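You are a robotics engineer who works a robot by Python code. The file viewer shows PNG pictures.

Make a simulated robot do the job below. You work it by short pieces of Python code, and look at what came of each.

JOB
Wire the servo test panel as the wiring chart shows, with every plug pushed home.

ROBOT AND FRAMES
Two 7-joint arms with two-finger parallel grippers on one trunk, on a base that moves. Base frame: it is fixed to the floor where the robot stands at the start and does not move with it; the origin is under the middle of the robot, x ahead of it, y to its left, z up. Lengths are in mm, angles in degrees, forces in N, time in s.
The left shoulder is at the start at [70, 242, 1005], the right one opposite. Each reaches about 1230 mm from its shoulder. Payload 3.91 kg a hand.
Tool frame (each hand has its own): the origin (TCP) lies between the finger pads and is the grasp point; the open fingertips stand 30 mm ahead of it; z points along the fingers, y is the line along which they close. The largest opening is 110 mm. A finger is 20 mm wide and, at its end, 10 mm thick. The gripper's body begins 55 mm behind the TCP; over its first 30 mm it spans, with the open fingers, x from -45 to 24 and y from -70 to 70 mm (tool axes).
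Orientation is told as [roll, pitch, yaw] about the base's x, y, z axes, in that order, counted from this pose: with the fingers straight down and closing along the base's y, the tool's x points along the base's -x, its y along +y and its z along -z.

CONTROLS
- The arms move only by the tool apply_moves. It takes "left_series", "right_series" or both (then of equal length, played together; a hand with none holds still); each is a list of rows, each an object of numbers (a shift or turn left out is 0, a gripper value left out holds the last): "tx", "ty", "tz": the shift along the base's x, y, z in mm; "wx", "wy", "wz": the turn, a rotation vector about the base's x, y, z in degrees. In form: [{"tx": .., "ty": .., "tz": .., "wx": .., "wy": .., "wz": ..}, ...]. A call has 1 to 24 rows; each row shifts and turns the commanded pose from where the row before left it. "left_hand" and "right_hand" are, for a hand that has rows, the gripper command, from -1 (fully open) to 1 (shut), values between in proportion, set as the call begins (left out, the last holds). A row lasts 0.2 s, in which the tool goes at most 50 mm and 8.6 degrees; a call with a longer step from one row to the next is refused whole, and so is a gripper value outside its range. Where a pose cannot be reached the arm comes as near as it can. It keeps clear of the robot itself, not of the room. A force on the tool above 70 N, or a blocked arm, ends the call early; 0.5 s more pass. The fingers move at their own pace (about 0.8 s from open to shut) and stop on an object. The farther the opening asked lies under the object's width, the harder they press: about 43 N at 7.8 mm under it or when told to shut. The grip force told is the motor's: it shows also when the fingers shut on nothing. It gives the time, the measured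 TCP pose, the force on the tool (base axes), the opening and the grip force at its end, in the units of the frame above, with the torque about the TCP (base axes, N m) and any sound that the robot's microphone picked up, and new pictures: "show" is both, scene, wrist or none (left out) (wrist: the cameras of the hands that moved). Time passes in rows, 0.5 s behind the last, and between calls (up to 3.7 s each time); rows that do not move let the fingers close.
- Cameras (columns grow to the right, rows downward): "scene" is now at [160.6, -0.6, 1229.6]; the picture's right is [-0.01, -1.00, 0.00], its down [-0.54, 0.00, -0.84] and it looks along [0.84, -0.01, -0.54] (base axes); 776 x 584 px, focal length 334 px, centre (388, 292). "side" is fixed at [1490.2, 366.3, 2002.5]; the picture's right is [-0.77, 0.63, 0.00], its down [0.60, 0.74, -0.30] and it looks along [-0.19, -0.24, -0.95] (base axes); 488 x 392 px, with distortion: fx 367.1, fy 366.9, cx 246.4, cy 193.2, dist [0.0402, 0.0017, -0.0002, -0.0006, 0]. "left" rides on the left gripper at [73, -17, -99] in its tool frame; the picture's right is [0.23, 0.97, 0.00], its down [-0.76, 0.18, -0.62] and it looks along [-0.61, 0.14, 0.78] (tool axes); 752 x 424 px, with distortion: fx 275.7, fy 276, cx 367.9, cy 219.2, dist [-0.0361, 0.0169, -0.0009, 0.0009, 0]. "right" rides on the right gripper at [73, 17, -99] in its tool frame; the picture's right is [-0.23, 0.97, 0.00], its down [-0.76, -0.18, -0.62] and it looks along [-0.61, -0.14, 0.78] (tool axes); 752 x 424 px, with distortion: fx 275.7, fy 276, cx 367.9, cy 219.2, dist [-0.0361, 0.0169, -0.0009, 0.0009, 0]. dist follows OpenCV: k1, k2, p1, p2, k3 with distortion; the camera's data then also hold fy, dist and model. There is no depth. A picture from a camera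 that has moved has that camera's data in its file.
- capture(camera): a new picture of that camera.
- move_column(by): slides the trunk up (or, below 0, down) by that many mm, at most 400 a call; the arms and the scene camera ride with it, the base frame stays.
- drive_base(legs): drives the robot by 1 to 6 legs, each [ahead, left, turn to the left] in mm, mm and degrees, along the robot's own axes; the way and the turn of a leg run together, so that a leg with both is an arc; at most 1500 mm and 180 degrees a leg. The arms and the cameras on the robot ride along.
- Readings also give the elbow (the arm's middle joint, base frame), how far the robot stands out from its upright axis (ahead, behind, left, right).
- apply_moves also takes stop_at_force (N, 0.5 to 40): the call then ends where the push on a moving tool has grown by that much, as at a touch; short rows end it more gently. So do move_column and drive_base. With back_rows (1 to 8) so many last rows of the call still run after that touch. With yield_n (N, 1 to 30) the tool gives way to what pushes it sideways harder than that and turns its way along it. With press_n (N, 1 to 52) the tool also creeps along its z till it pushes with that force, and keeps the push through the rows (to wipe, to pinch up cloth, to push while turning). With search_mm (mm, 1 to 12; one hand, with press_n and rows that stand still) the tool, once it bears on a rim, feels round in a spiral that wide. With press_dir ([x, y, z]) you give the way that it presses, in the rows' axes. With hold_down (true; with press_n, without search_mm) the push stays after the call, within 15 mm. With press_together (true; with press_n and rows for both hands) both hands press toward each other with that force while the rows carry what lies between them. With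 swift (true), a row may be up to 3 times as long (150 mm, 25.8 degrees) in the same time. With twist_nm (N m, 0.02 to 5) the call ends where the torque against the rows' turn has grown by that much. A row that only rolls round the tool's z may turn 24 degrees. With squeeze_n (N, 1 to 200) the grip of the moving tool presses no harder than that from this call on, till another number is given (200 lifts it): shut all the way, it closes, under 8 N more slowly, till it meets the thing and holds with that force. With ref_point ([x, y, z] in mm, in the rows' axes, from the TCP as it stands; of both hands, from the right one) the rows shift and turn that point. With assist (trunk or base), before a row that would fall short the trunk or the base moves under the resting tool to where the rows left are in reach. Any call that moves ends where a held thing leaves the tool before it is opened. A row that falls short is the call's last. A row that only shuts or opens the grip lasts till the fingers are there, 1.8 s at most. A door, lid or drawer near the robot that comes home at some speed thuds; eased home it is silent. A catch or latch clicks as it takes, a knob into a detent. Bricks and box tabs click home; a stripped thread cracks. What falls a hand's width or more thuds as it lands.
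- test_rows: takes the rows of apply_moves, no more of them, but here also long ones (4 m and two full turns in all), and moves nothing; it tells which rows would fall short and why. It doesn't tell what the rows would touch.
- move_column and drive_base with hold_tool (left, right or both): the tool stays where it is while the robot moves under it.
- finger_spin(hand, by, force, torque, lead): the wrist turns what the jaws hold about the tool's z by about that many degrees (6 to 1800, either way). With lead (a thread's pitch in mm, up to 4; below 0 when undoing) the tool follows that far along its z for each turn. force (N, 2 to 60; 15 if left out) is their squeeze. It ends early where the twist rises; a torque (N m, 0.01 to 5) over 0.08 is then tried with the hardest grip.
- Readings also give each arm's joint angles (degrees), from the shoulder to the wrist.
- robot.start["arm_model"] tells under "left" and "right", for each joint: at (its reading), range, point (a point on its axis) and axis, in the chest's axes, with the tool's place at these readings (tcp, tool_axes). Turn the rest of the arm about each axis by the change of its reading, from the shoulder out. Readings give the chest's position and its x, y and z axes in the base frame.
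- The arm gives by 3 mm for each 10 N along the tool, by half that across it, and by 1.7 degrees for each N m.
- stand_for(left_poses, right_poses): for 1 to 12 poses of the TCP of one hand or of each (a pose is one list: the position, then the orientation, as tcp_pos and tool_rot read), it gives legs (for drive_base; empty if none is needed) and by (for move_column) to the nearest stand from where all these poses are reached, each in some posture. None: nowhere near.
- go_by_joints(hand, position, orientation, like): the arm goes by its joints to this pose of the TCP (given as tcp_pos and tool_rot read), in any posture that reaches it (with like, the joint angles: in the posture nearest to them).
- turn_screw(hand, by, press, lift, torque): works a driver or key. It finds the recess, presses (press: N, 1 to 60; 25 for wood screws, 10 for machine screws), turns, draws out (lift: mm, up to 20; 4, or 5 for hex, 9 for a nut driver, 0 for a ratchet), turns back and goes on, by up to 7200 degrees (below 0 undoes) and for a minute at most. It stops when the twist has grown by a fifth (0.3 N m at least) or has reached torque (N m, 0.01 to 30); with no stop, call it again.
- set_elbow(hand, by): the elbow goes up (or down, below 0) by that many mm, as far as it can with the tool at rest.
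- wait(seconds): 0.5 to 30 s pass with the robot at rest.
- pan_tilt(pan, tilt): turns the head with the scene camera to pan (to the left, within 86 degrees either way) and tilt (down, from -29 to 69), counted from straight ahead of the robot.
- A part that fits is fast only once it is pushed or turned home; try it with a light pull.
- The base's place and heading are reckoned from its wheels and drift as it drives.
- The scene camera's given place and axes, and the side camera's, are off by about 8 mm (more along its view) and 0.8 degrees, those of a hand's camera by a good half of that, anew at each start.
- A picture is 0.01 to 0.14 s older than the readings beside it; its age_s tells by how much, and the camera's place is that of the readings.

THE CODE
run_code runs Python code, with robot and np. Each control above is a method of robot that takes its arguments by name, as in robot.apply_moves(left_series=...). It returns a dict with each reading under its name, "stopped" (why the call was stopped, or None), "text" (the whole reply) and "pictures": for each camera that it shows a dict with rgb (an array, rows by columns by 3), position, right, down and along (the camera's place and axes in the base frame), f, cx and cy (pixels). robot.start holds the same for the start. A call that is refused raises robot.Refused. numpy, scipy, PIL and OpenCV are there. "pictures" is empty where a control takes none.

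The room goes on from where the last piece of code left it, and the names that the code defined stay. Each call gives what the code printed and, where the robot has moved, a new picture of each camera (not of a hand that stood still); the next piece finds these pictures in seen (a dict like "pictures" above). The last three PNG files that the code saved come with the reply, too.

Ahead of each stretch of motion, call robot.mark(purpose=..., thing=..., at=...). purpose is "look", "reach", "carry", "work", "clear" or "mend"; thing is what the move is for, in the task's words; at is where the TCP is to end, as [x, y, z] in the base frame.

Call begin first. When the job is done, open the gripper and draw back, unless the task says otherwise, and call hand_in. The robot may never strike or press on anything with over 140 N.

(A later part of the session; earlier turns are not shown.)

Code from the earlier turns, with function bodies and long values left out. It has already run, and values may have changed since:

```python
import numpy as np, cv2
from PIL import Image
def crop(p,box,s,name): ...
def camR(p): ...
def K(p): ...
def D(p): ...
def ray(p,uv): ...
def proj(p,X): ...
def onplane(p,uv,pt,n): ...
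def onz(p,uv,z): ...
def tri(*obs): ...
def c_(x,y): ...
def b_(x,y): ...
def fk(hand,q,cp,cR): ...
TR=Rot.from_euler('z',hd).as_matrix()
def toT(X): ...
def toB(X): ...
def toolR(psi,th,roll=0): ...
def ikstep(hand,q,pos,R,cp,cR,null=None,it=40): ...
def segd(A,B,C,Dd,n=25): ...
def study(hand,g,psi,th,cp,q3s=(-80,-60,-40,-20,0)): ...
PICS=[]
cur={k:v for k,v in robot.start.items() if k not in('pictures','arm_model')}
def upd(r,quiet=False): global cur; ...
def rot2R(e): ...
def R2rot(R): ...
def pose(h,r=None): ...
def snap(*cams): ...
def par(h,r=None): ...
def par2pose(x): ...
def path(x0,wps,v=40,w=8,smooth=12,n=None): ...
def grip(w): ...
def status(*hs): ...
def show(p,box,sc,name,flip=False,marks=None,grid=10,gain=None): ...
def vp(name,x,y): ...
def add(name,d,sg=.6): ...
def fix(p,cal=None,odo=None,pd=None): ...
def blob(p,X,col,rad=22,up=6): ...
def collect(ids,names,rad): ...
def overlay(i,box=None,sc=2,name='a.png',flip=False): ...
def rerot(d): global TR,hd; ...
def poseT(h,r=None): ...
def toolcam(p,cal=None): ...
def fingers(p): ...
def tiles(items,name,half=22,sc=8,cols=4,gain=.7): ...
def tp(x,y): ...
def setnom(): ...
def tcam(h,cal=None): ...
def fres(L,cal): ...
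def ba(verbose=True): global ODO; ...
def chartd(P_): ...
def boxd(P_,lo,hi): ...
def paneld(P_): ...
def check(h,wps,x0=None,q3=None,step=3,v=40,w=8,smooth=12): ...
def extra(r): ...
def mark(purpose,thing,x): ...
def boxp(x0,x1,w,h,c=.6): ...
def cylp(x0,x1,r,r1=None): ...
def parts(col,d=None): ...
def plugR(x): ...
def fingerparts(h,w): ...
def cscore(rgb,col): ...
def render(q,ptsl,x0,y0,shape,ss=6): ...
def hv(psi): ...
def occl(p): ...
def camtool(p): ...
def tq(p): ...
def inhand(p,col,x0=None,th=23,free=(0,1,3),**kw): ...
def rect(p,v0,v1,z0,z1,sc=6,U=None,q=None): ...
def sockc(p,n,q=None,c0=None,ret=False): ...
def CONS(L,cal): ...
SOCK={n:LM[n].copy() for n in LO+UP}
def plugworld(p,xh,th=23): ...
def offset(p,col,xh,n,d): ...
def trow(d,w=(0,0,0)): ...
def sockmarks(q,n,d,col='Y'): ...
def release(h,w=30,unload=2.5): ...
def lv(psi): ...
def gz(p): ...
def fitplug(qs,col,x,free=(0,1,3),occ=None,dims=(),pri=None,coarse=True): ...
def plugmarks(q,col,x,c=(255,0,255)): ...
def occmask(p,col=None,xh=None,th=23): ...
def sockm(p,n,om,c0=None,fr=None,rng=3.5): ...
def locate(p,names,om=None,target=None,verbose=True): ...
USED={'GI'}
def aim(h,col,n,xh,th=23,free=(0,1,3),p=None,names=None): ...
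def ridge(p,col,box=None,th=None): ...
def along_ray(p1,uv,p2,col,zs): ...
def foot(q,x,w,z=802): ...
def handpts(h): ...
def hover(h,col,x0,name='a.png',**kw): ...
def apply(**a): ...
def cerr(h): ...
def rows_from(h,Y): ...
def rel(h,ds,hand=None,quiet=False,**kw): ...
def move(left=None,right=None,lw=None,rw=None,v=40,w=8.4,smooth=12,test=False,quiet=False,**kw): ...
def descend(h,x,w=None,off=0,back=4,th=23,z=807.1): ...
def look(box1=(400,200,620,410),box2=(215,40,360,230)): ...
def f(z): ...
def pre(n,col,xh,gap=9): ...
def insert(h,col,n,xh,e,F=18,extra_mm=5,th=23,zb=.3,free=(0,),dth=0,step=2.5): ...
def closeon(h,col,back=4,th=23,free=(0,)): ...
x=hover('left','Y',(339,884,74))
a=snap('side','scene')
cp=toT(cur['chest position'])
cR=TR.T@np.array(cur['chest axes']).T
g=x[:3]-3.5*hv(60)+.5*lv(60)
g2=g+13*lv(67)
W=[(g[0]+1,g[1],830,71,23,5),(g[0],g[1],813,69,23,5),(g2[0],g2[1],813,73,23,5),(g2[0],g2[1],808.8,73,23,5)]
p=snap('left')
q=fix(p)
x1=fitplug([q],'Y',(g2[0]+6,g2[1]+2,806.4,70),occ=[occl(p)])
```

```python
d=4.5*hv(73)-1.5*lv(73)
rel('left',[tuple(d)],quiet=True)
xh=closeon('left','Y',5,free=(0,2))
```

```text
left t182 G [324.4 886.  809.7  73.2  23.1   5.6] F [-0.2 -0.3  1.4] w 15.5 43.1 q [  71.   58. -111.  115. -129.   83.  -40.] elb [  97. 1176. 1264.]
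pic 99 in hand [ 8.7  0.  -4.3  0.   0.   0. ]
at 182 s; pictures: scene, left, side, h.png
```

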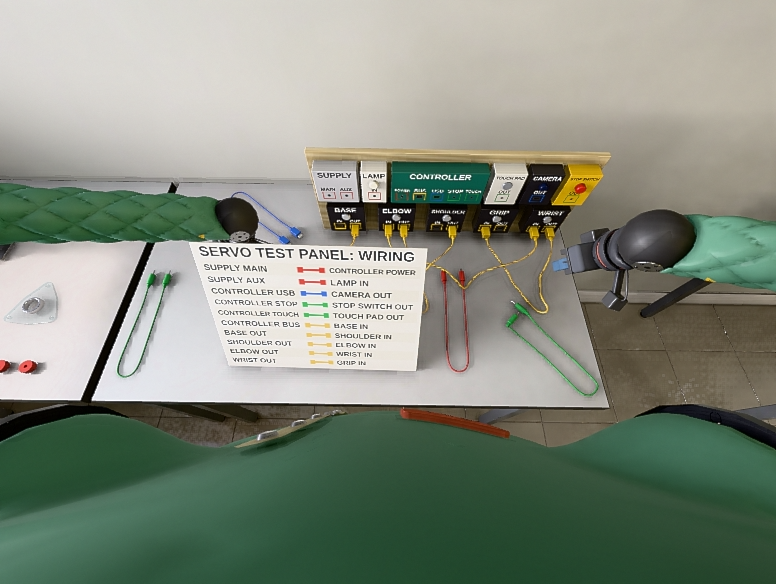

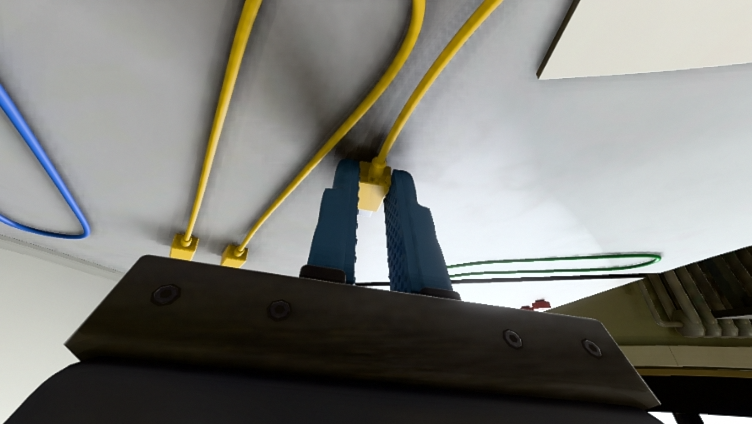

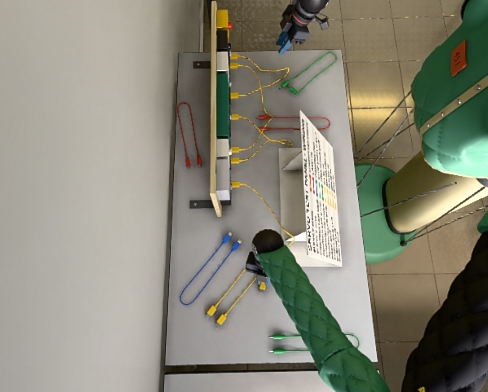

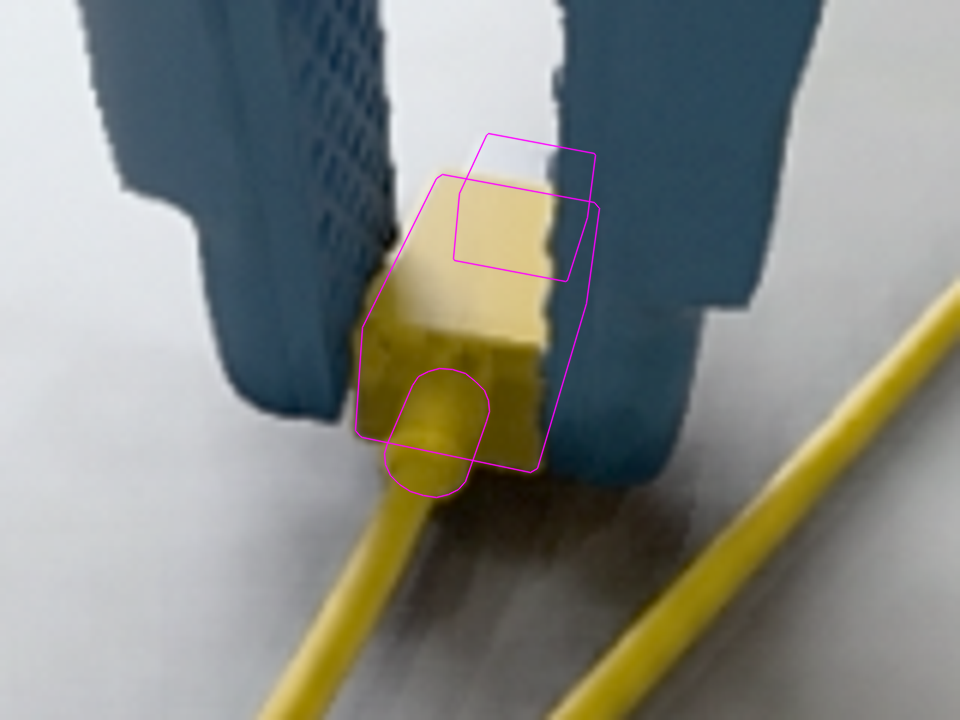

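```python
xh,c=inhand(PICS[99],'Y',(6.7,0,-2.6,0),coarse=False,free=(0,));print(xh)
P=pre('SI','Y',xh)
W=[(338,878,850,72,22,4),(364,800,915,48,17,0),(375,690,925,10,15),(375,560,925,0,15),(375,410,920,0,16),(377,363,890,0,20),P]
check('left',W,step=2)
if move(left=W,test=True):
    mark('carry','yellow plug to SHOULDER IN',P);move(left=W)
    xh,e=aim('left','Y','SI',xh,free=(0,1))
```

```text
[ 6.7  0.  -2.6  0.   0.   0. ]
1 [341. 869. 857.  69.  21.   4.] [  75.   59. -111.  117. -127.   82.  -43.] 27 51 118 21 160
3 [357. 822. 897.  55.  18.   1.] [  79.   58. -111.  121. -127.   79.  -54.] 23 59 107 42 153
5 [366. 776. 917.  40.  17.   0.] [  81.   56. -111.  122. -126.   76.  -65.] 22 53 82 58 144
7 [371. 732. 921.  25.  16.   0.] [  82.   53. -111.  123. -126.   73.  -77.] 21 38 45 62 130
9 [375. 685. 925.  10.  15.   0.] [  82.   49. -111.  122. -126.   70.  -88.] 22 29 19 68 115
11 [375. 611. 925.   4.  15.   0.] [  82.   42. -111.  121. -125.   71.  -88.] 23 26 25 71 99
13 [375. 535. 924.   0.  15.   0.] [  83.   33. -111.  119. -124.   72.  -86.] 25 26 29 73 96
15 [375. 459. 922.   0.  16.   0.] [  83.   25. -111.  115. -123.   73.  -82.] 29 28 30 73 93
17 [376. 387. 905.   0.  18.   0.] [  81.   17. -111.  110. -125.   74.  -78.] 34 51 32 59 86
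19 [382. 362. 862.   0.  23.   0.] [  76.   14. -111.  106. -134.   75.  -76.] 30 42 35 31 76
min: joint margin, hand-chart, hand-panel, forearm-chart, forearm-panel [21 26 19 13 76]
19 every row is in reach
left t187 G [383.  361.7 862.8  -0.   22.7  -0.2] F [ 0.2 -0.4 -0.6] w 15.5 43.2 q [  75.   15. -110.  107. -135.   77.  -76.] elb [ 320.  842. 1228.]
   err [array([1. , 0.3, 0.4])]
pic 100 in hand [ 7.4  0.5 -2.6  0.   0.   0. ]
    SI [-1.12, 0.62] score 0.91 vis 15 11
    GO [-0.5, 1.25] score 0.69 vis 43 53
panel shift [0.45, -1.06, 0.58]
tip [417.8 361.4 861. ] socket-tip [7.62, -0.98, -1.26] plug ypr [-0.1  0.2 -0.5]
at 187 s; pictures: scene, left, side, a.png
```

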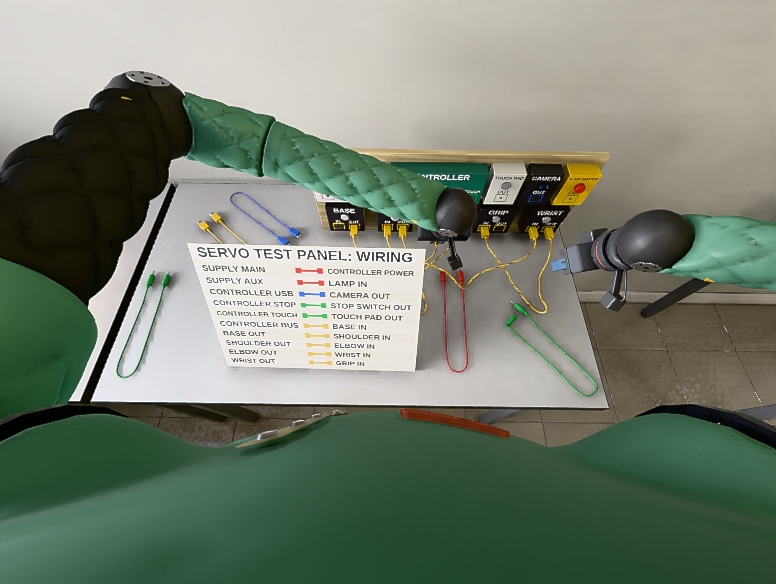

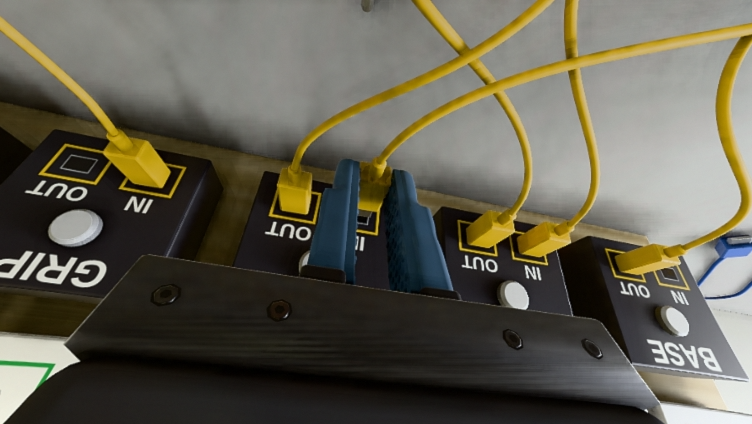

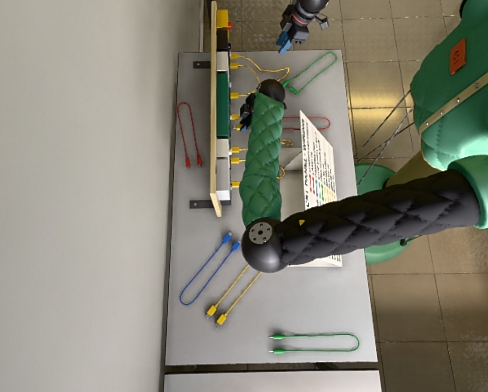

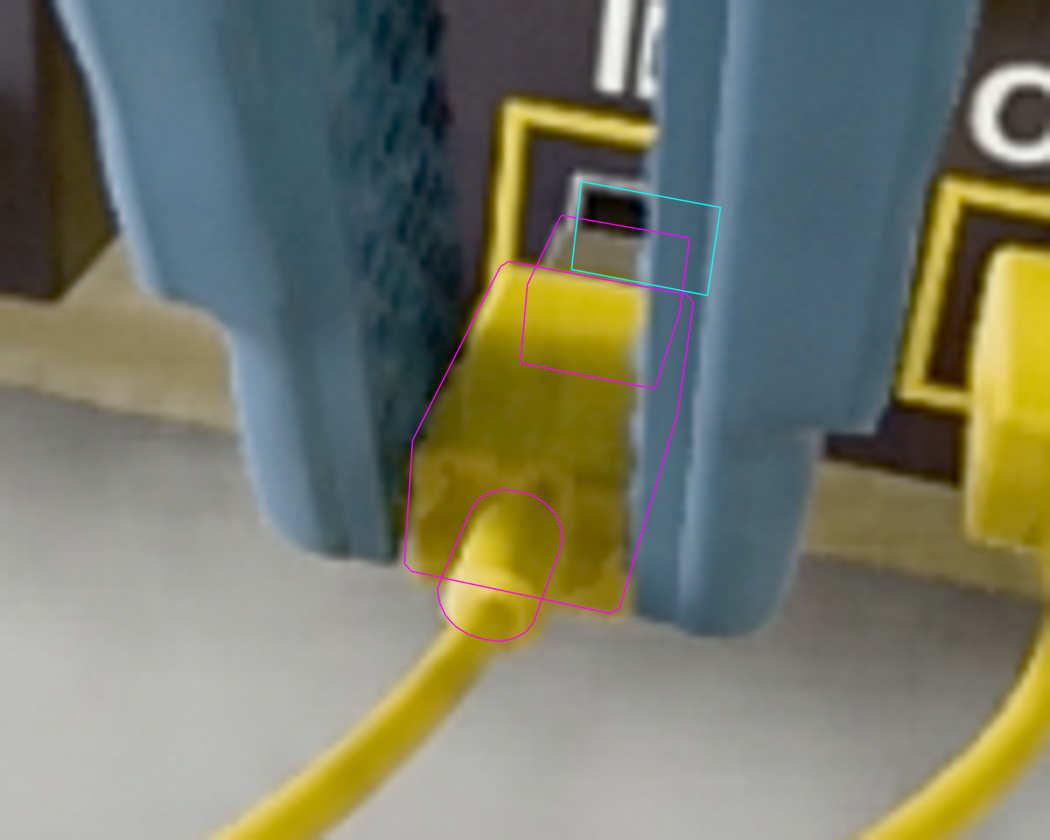

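```python
xh,e=insert('left','Y','SI',xh,e,zb=.3)
```

```text
>> heard: snap
left t189 G [403.2 360.3 862.6   0.1  22.3   0. ] F [-12.4   5.1   2.5] w 15.7 43.4 q [  76.   14. -109.  105. -134.   75.  -78.] elb [ 322.  837. 1235.]
moved [20.2 -1.4 -0.2  0.2 -0.4  0.2] expected 20.61818216635703 torque [0.15, 0.23, 0.1]
pic 101 in hand [ 7.6  0.5 -2.6  0.   0.   0. ]
    GO [0.25, 0.25] score 0.72 vis 43 53
panel shift [0.19, 0.09, 0.14]
tip [438.  361.8 859.4] socket-tip [-12.88, -0.17, -0.12] plug ypr [ 0.2  0.7 -0.1]
at 189 s; pictures: scene, left, side, a.png
```

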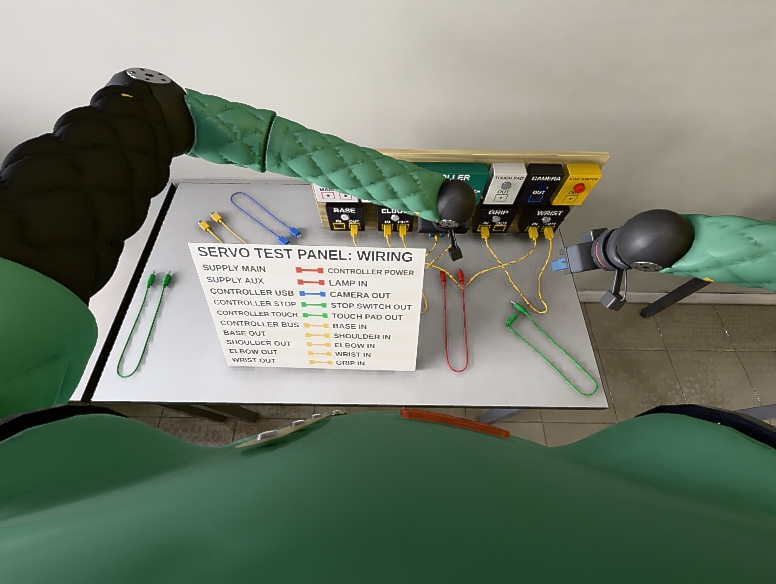

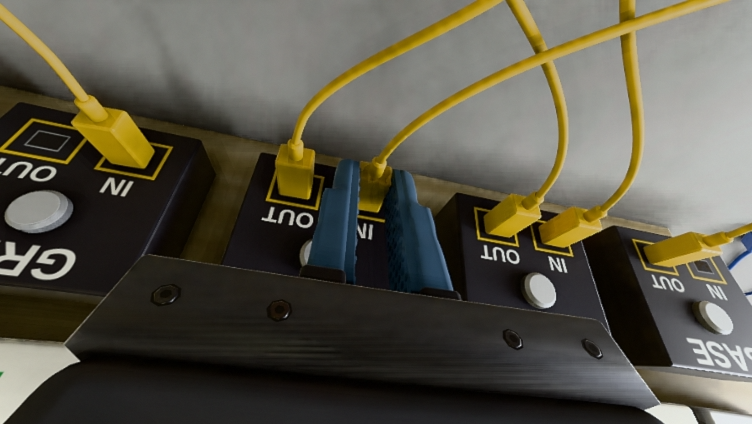

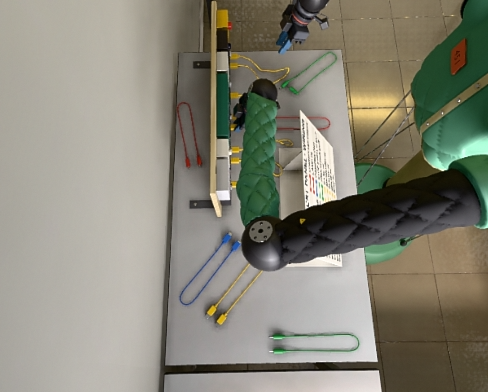

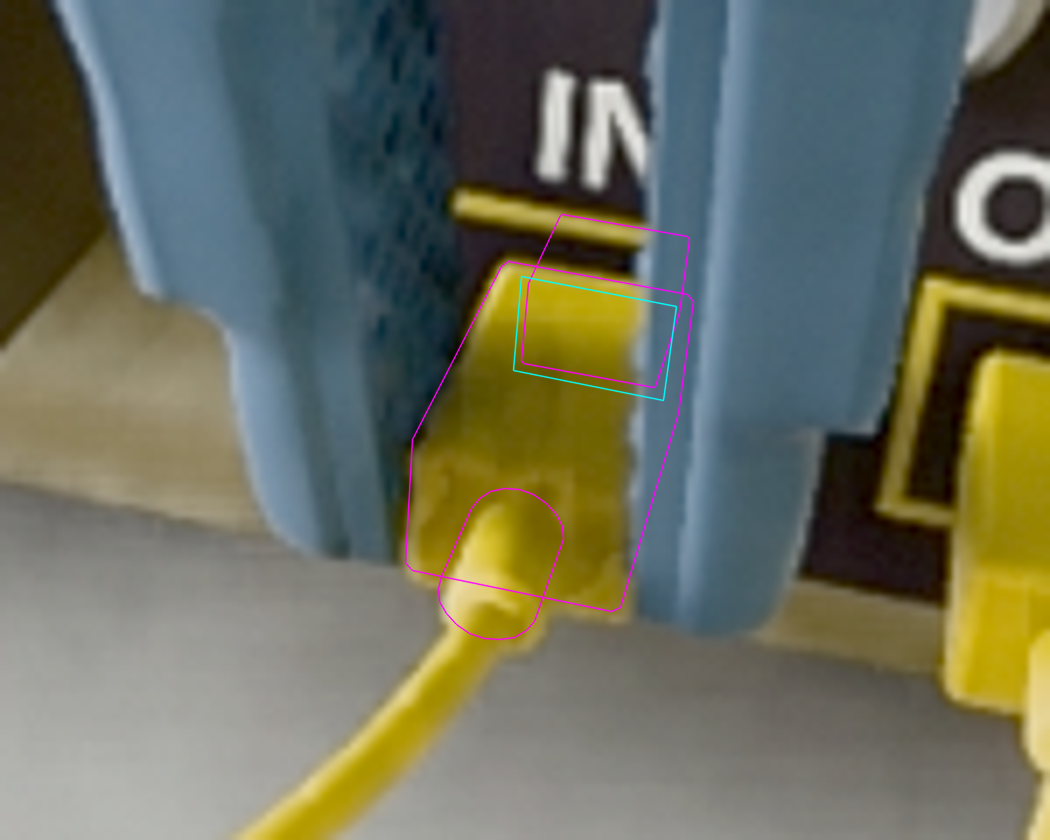

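```python
USED.add('SI')
W=[(384,361,888,0,19),(376,420,920,0,15),(376,560,925,0,15),(378,700,925,10,16),(440,860,905,35,21),(482,955,872,45,23),(486,964,851,46,23)]
check('left',W,step=3)
if move(left=W,test=True):
    mark('clear','yellow plug in SHOULDER IN',W[0]);release('left',25)
    mark('reach','plug of the last yellow lead',(486,964,807,46,23));move(left=W)
    x=hover('left','Y',(489,967,46))
```

```text
0 [392. 361. 877.   0.  20.   0.] [  77.   14. -109.  105. -130.   75.  -79.] 34 63 20 53 65
3 [376. 454. 921.   0.  15.   0.] [  81.   25. -109.  114. -123.   74.  -83.] 30 30 28 75 91
6 [376. 568. 925.   1.  15.   0.] [  81.   38. -109.  120. -125.   72.  -89.] 24 27 27 72 97
9 [378. 682. 925.   9.  16.   0.] [  80.   50. -109.  122. -127.   71.  -89.] 22 30 19 67 114
12 [412. 789. 914.  24.  19.   0.] [  80.   57. -109.  118. -129.   69.  -84.] 26 75 78 70 143
15 [454. 892. 894.  38.  22.   0.] [  79.   60. -109.  110. -129.   68.  -79.] 34 120 139 98 178
18 [486. 964. 851.  46.  23.   0.] [  77.   60. -109.  101. -129.   64.  -77.] 35 160 121 134 200
min: joint margin, hand-chart, hand-panel, forearm-chart, forearm-panel [22 27 19 53 65]
19 every row is in reach
left t197 G [484.1 963.4 850.1  46.2  23.3   0.1] F [0.3 0.6 0.6] w 24.8 0.0 q [  78.   60. -111.  103. -130.   64.  -76.] elb [  90. 1188. 1303.]
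   err [array([-1.9, -0.7, -0.9])]
pic 102 plug [491.4 969.7 806.4  47.5   0.    0. ]
at 197 s; pictures: scene, left, side, a.png
```

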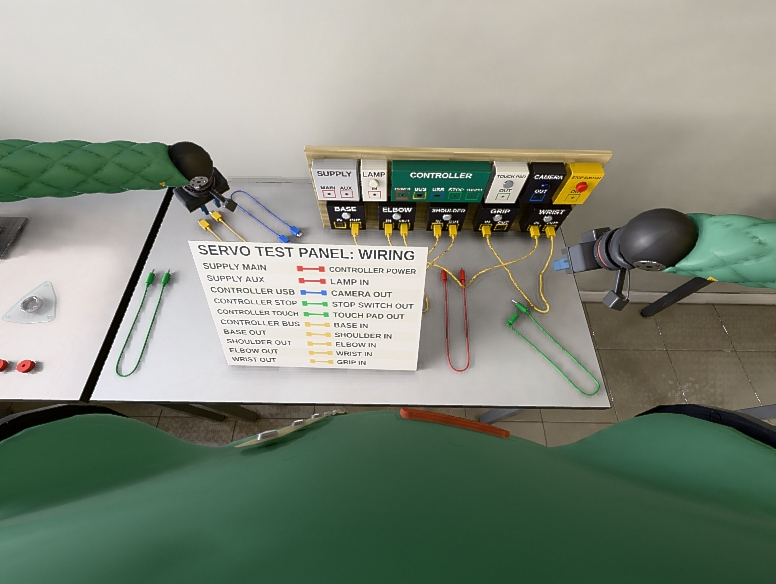

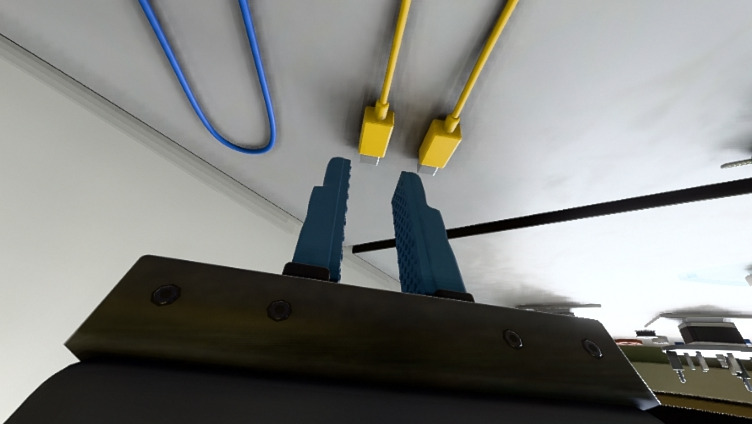

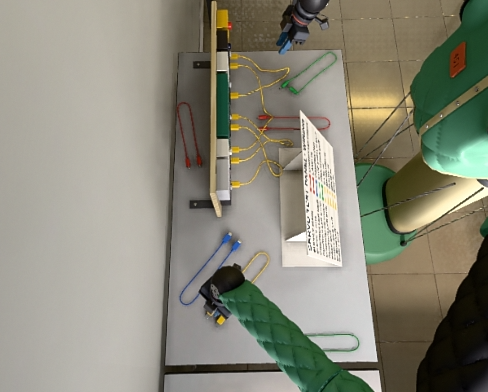

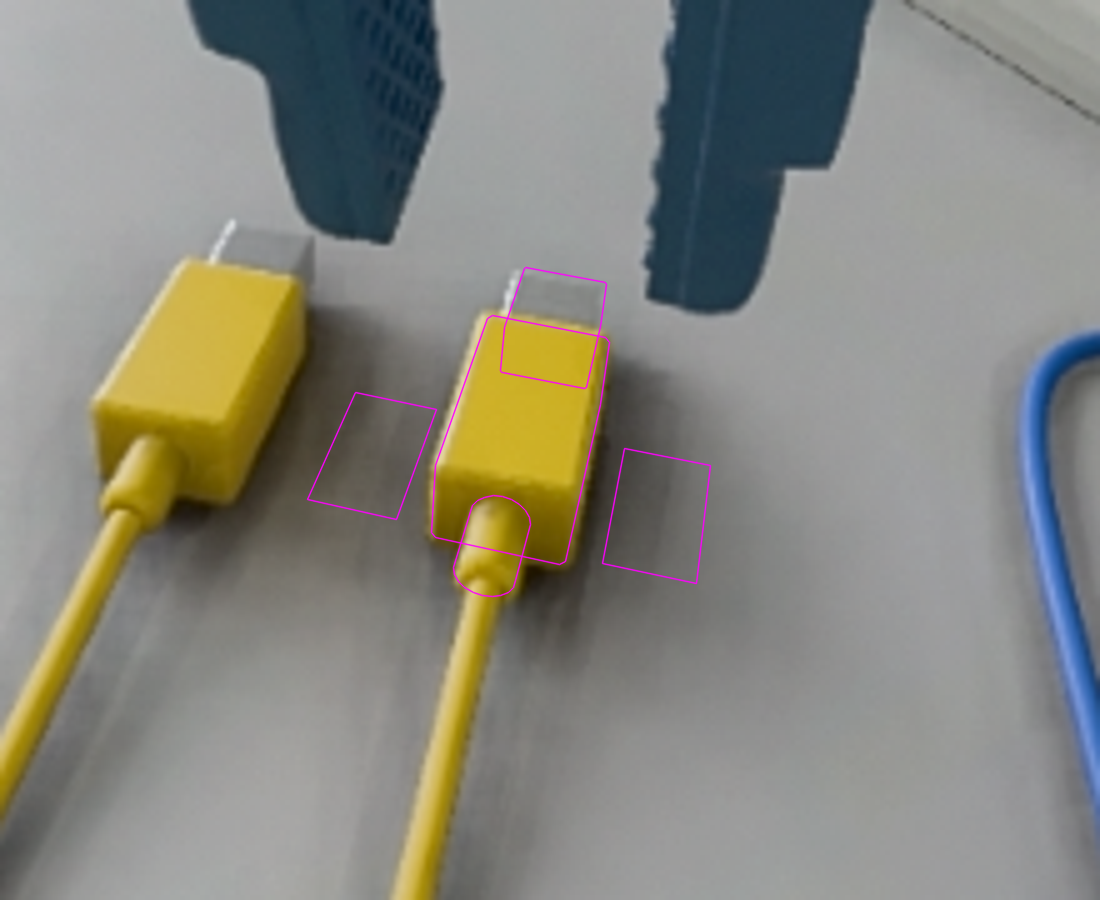

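```python
if descend('left',x):
    xh=closeon('left','Y')
    P=pre('BI','Y',xh)
    W=[(484,960,860,46,23),(455,890,945,36,22),(410,780,965,20,18),(376,680,930,4,16),(377,613,890,0,20),P]
    check('left',W,step=3)
    if move(left=W,test=True):
        mark('carry','yellow plug to BASE IN',P);move(left=W)
        xh,e=aim('left','Y','BI',xh,free=(0,1))
```

```text
left t198 G [486.8 967.3 807.4  47.4  22.9  -0.2] F [-0.2  1.1  0.2] w 24.8 0.1 q [  75.   58. -111.   99. -131.   62.  -74.] elb [ 102. 1179. 1281.]
   err [array([-1.7,  0.8,  0.4])]
left t199 G [489.4 966.6 807.4  47.4  22.9  -0.1] F [ 0.4  0.  -0.5] w 15.7 43.4 q [  75.   58. -111.   98. -131.   62.  -74.] elb [ 103. 1178. 1285.]
pic 103 in hand [ 0.7  0.  -1.   0.   0.   0. ]
1 [482. 955. 863.  45.  23.  -0.] [  79.   60. -111.  103. -129.   65.  -77.] 35 154 126 132 203
4 [452. 881. 946.  35.  22.   0.] [  85.   61. -111.  114. -126.   70.  -82.] 30 113 136 118 191
7 [408. 775. 962.  19.  18.   0.] [  86.   57. -111.  121. -124.   70.  -88.] 23 56 66 104 163
10 [376. 670. 924.   4.  17.   0.] [  81.   48. -111.  123. -128.   69.  -92.] 21 26 26 63 113
13 [388. 612. 861.   0.  23.   0.] [  74.   41. -111.  118. -141.   69.  -88.] 23 28 29 20 79
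min: joint margin, hand-chart, hand-panel, forearm-chart, forearm-panel [21 26 15 20 79]
14 every row is in reach
left t202 G [389.2 611.6 862.1   0.1  23.    0.1] F [ 0.3 -0.9 -0.6] w 15.7 43.1 q [  77.   41. -113.  120. -140.   69.  -86.] elb [ 223. 1068. 1258.]
   err [array([1.3, 0. , 1.2])]
pic 104 in hand [ 0.5 -0.3 -1.   0.   0.   0. ]
no socket found
tip [416.6 609.5 861.5] socket-tip [8.32, 2.01, -2.38] plug ypr [ 0.2 -0.   0. ]
at 202 s; pictures: scene, left, side, h.png, a.png
```

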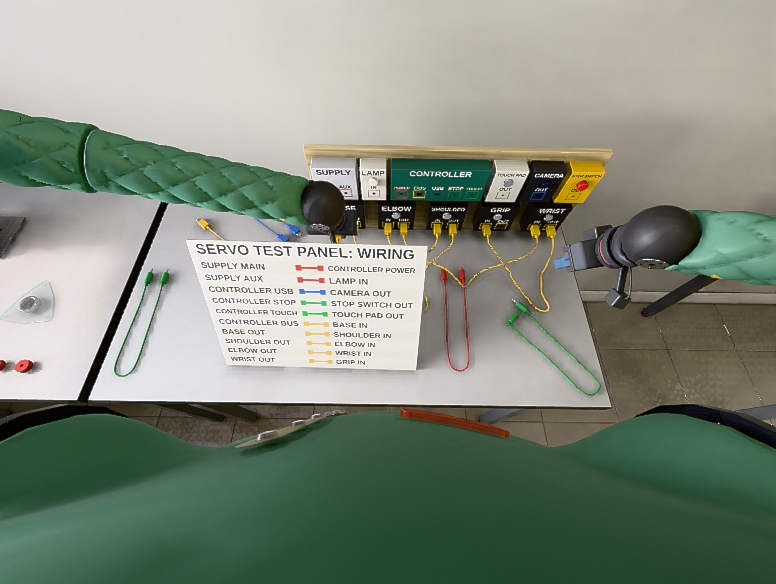

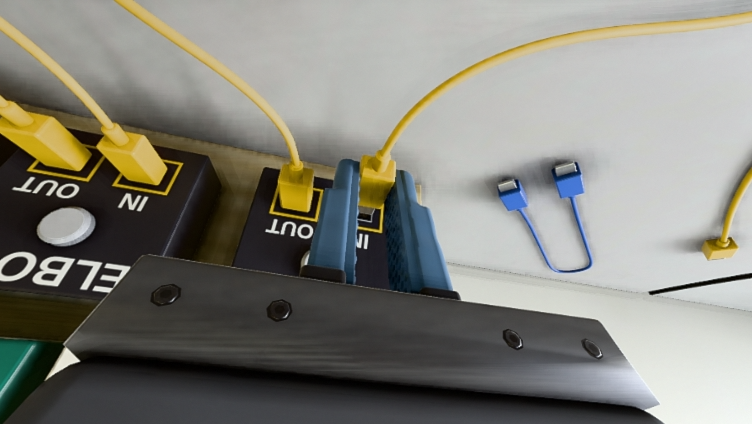

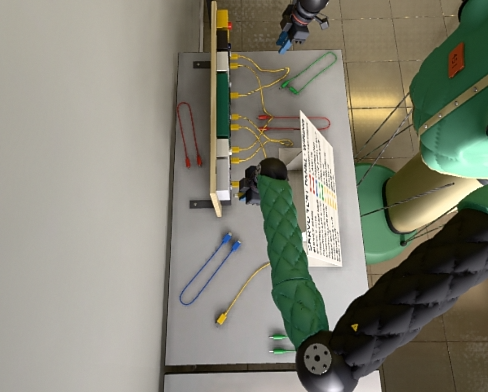

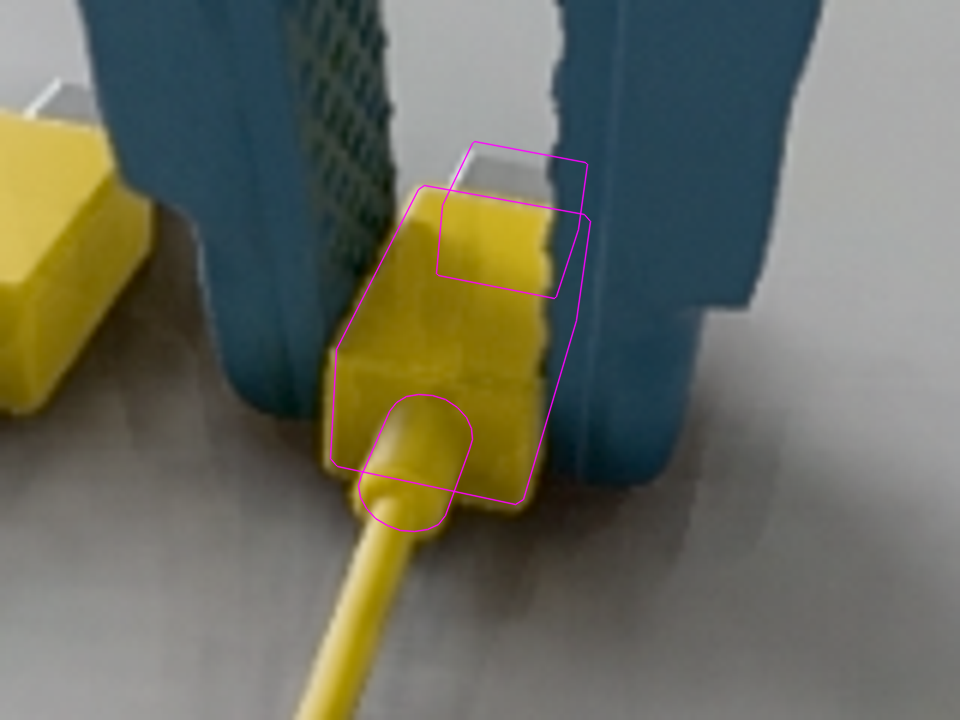

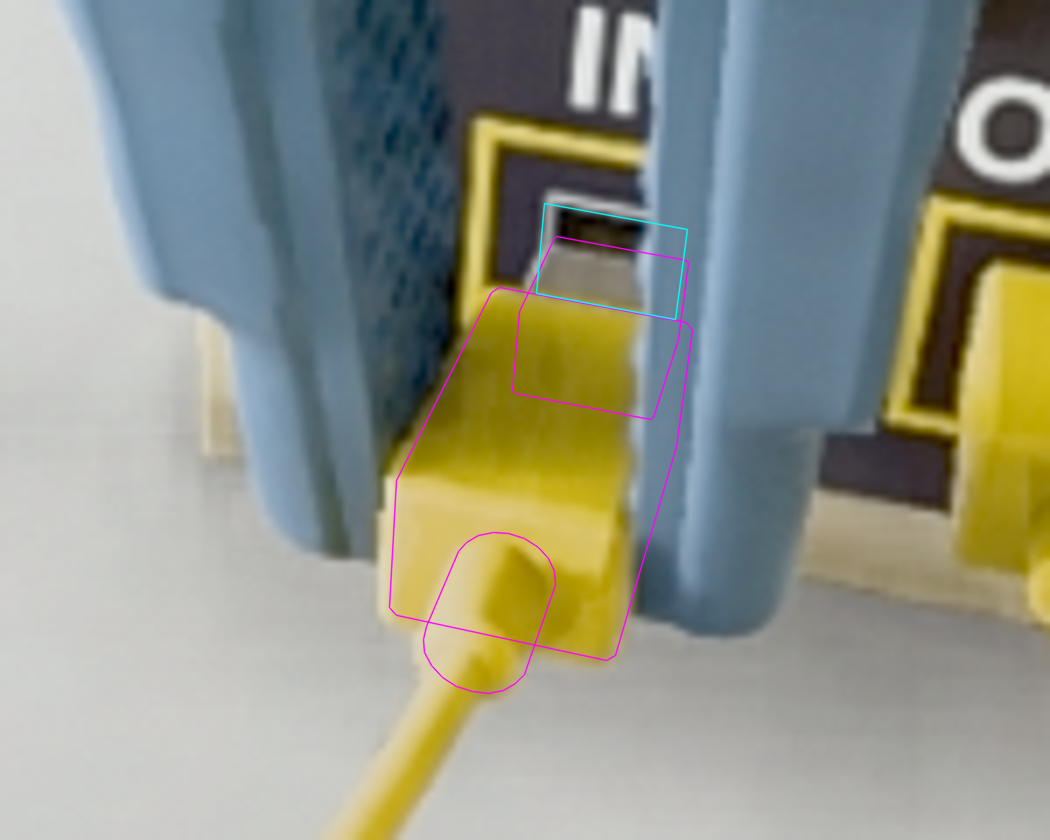

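```python
p=PICS[104];q=fix(p)
def onu(q,uv,U=425.): return onplane(q,uv,[U,0,0],np.array([1.,0,0]))
c1=onu(q,vp('a.png',485,128));print('frame corner (line centre)',c1,c1-[0,13.3,10.85]-SOCK['BI'])
for fr in[(0,1),(0,1,2),(0,1,2,4)]:
    print(inhand(p,'Y',(0.5,0,-.5,0),coarse=False,free=fr)[0],inhand(PICS[103],'Y',(0.5,0,-.5,0),coarse=False,free=fr)[0])
print(gz(PICS[103]))
print(fitplug([fix(PICS[102]),fix(PICS[103])],'Y',(491.4,969.7,806.4,47.5),free=(0,1,2,3),occ=[occl(PICS[102]),occl(PICS[103])]))
```

```text
frame corner (line centre) [425.  624.  870.2] [ 0.  -0.8  0.2]
[-0.  -0.4 -0.5  0.   0.   0. ] [-0.2 -0.2 -0.5  0.   0.   0. ]
[-3.2 -0.8  1.7  0.   0.   0. ] [-3.  -0.5  1.4  0.   0.   0. ]
[-2.8 -0.8  1.5  0.   0.2  0. ] [-3.6 -0.6  2.   0.  -0.9  0. ]
807.4056769792148
[491.1 969.5 805.5  47.6   0.    0. ]
at 202 s; pictures: none, as the robot has not moved
```

```python
xh=np.array([0,-.2,-.5,0,0,0.]);e=offset(p,'Y',xh,'BI',np.array([0,-.8,.3]))
xh,e=insert('left','Y','BI',xh,e,zb=.3,extra_mm=4.5)
```

```text
tip [416.1 609.6 862. ] socket-tip [8.87, 1.08, -2.58] plug ypr [ 0.2 -0.   0. ]
  >> heard: snap
left t204 G [410.  610.9 860.   -0.1  22.6   0. ] F [-13.1  -1.4   3.2] w 15.7 42.6 q [  78.   41. -112.  117. -138.   67.  -88.] elb [ 225. 1060. 1266.]
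moved [20.8 -0.7 -2.2 -0.1 -0.4 -0.1] expected 21.866747105578156 torque [-0.1, 0.27, -0.06]
pic 105 in hand [-0.3 -0.2 -0.5  0.   0.   0. ]
no socket found
tip [437.8 612.4 858.8] socket-tip [-12.86, -0.94, 0.38] plug ypr [-0.   0.6  0. ]
at 204 s; pictures: scene, left, side, a.png
```

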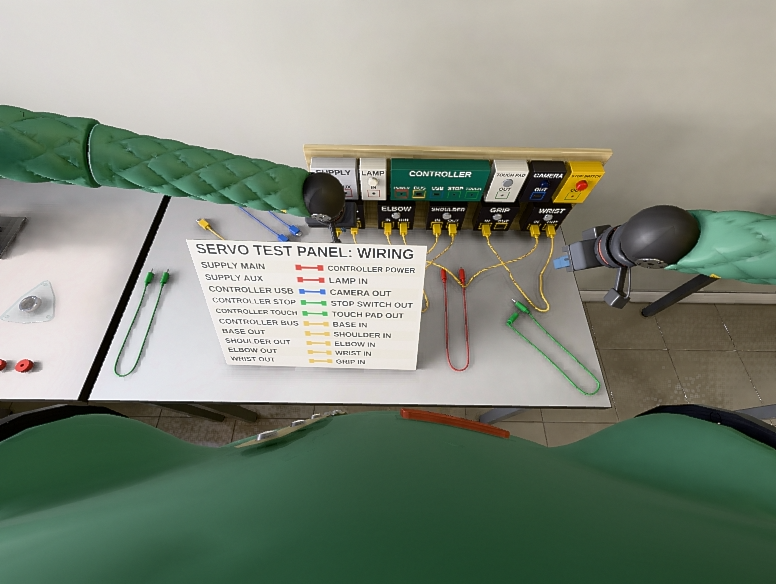

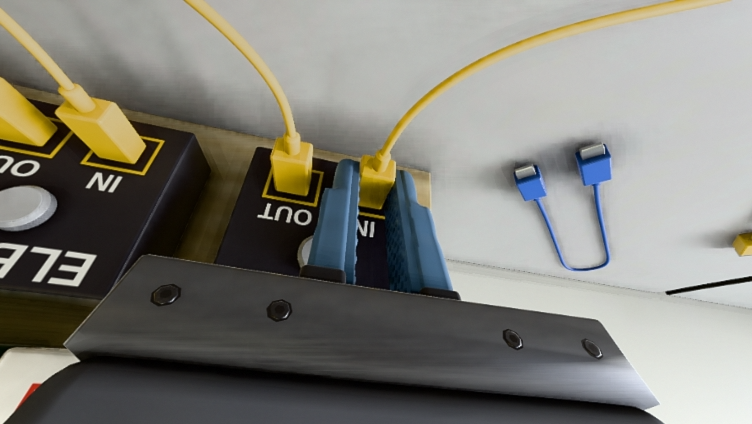

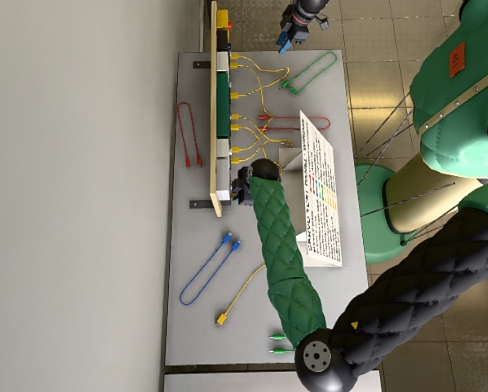

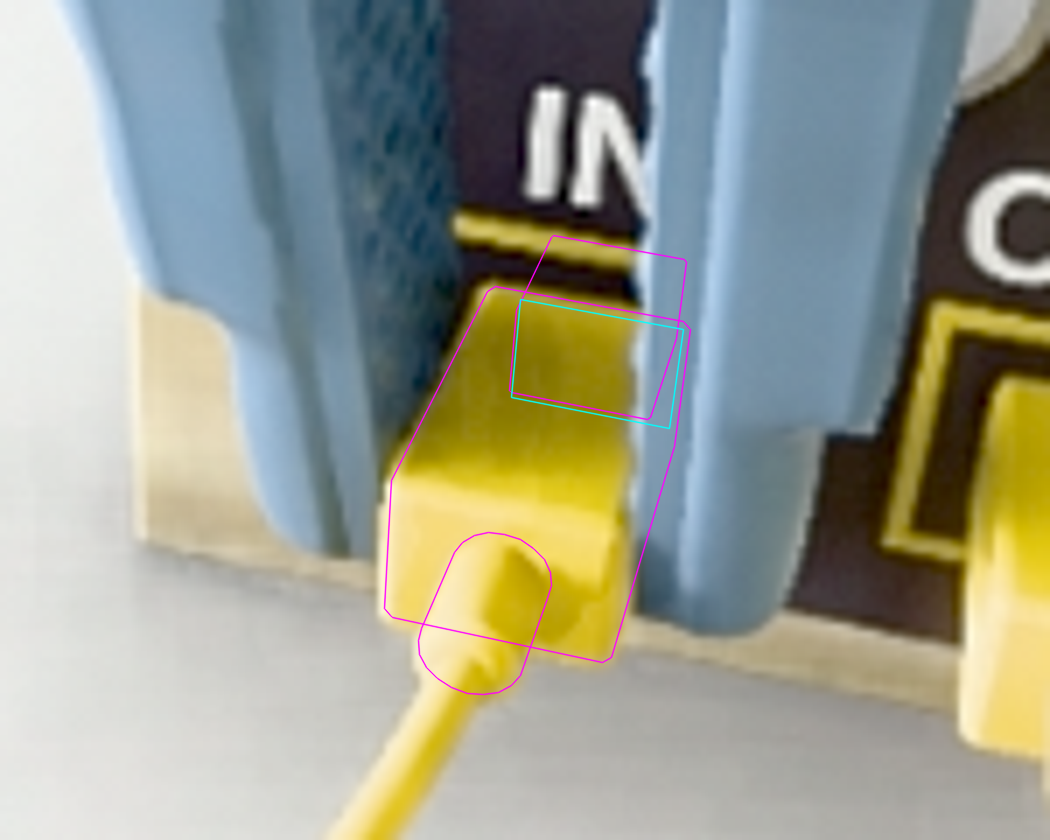

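```python
USED.add('BI')
sd=snap('side');q=fix(sd);x0=fitplug([q],'Y',(459,992,806.4,50));print(x0)
g=x0[:3]-4*hv(x0[3])
W=[(386,612,888,0,19),(378,690,922,8,16),(420,860,905,38,21),(g[0]-3,g[1]-9,872,x0[3],23),(g[0],g[1],851,x0[3],23)]
check('left',W,step=4)
if move(left=W,test=True):
    mark('clear','yellow plug in BASE IN',W[0]);release('left',25)
    mark('reach','free plug of the yellow lead from BASE IN',(g[0],g[1],807,x0[3],23));move(left=W)
    x=hover('left','Y',(x0[0],x0[1],x0[3]))
```

```text
[458.1 991.6 806.4  51.4   0.    0. ]
0 [398. 612. 874.  -0.  21.   0.] [  79.   41. -112.  118. -135.   67.  -89.] 26 49 15 42 68
4 [389. 735. 918.  16.  17.   0.] [  83.   53. -112.  121. -128.   69.  -86.] 23 47 39 65 127
8 [425. 879. 900.  40.  21.   0.] [  82.   61. -112.  114. -129.   70.  -74.] 30 97 136 78 180
12 [456. 989. 851.  51.  23.   0.] [  79.   63. -112.  103. -129.   65.  -72.] 35 144 149 131 224
min: joint margin, hand-chart, hand-panel, forearm-chart, forearm-panel [22 35 15 42 68]
13 every row is in reach
left t209 G [454.4 990.  850.8  51.5  23.2  -0.1] F [ 1.  -0.1  0.5] w 24.7 0.0 q [  77.   64. -110.  105. -131.   66.  -72.] elb [  64. 1206. 1302.]
   err [array([-1. ,  1.3, -0.2])]
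pic 107 plug [457.9 992.  806.4  51.4   0.    0. ]
at 209 s; pictures: scene, left, side, a.png
```

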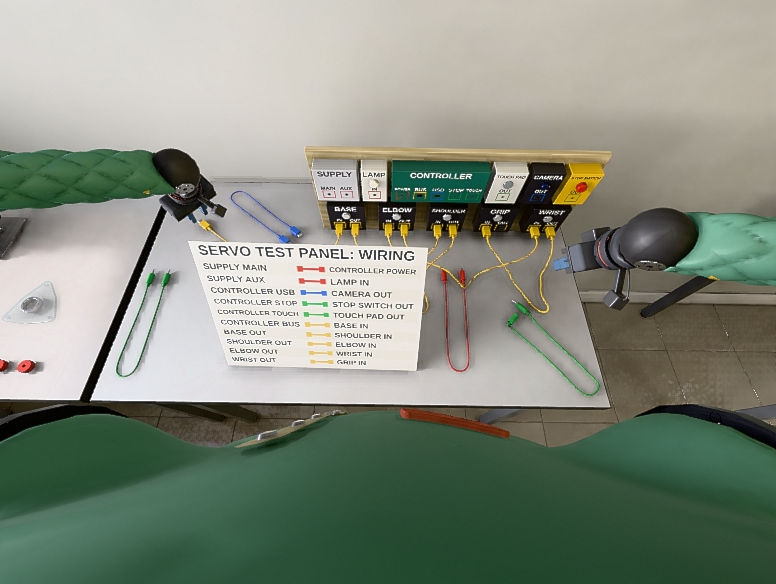

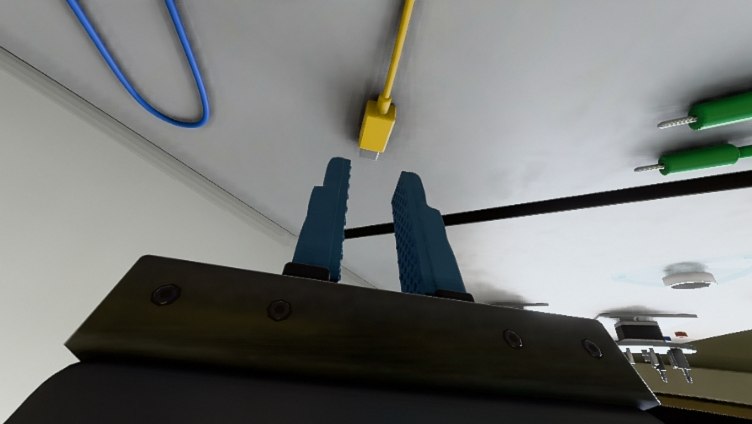

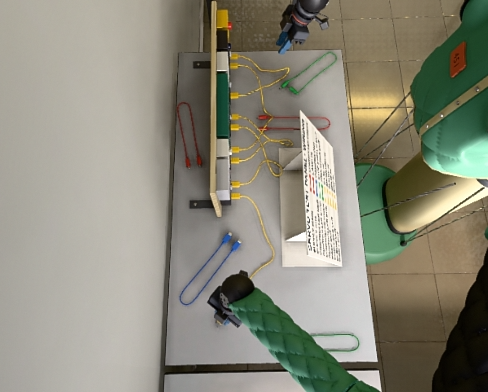

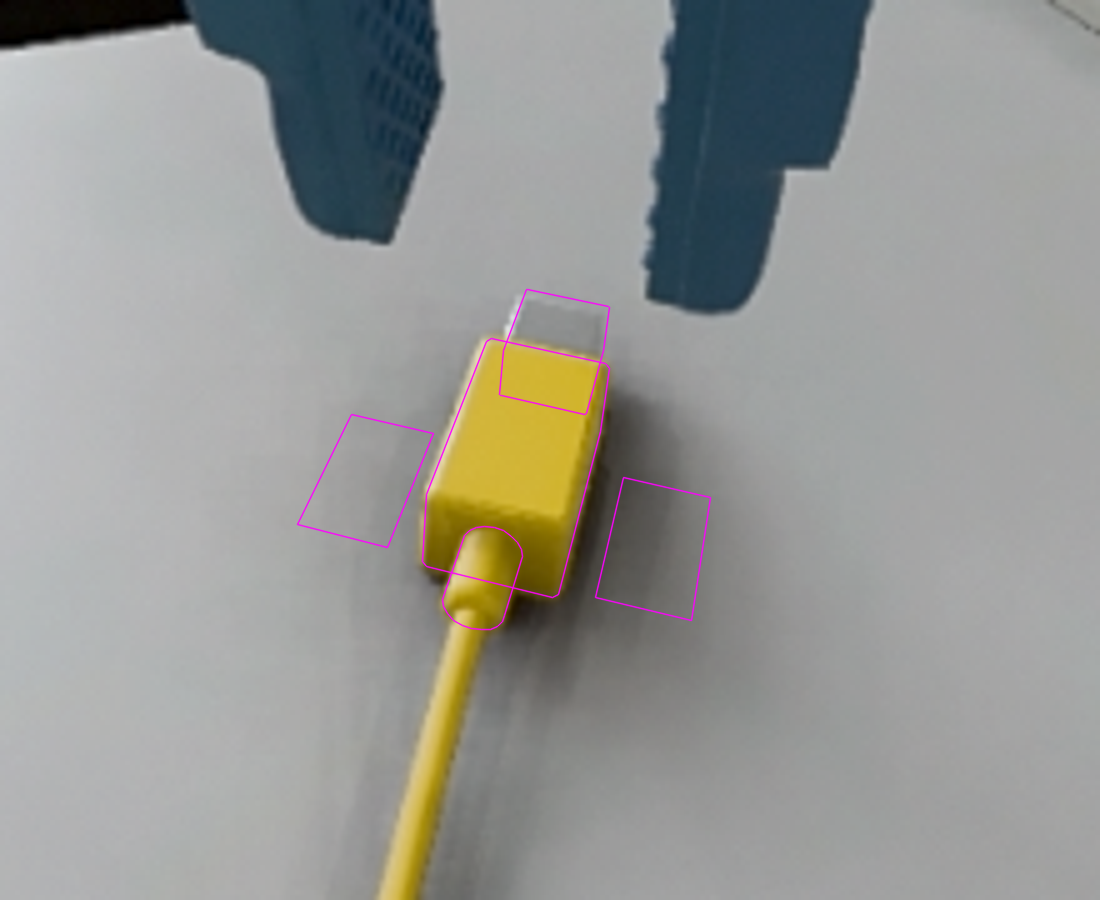

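```python
for i in(58,72):print(i,PICS[i]['cam'],fix(PICS[i])['position'])
cands=[(p['id'],p['cam'],fix(p)['position'].round().tolist()) for p in PICS if p['cam'] in('left','right') and fix(p)['position'][2]>1020]
print(cands)
A=[rect(PICS[i],30,660,945,1050,2.2) for i in(58,72)]
Image.fromarray(np.vstack(A)).save('b.png')
```

```text
58 right [ 259.   356.8 1109.4]
72 left [ 363.8  516.6 1064.7]
[(2, 'left', [-171.0, 407.0, 1104.0]), (3, 'right', [70.0, -34.0, 1134.0]), (5, 'left', [-171.0, 409.0, 1477.0]), (6, 'right', [70.0, -33.0, 1509.0]), (9, 'left', [-415.0, 313.0, 1387.0]), (10, 'right', [-73.0, -213.0, 1384.0]), (12, 'left', [202.0, 843.0, 1388.0]), (13, 'right', [156.0, 216.0, 1386.0]), (16, 'right', [253.0, 220.0, 1155.0]), (58, 'right', [259.0, 357.0, 1109.0]), (72, 'left', [364.0, 517.0, 1065.0])]
at 209 s; pictures: b.png
```

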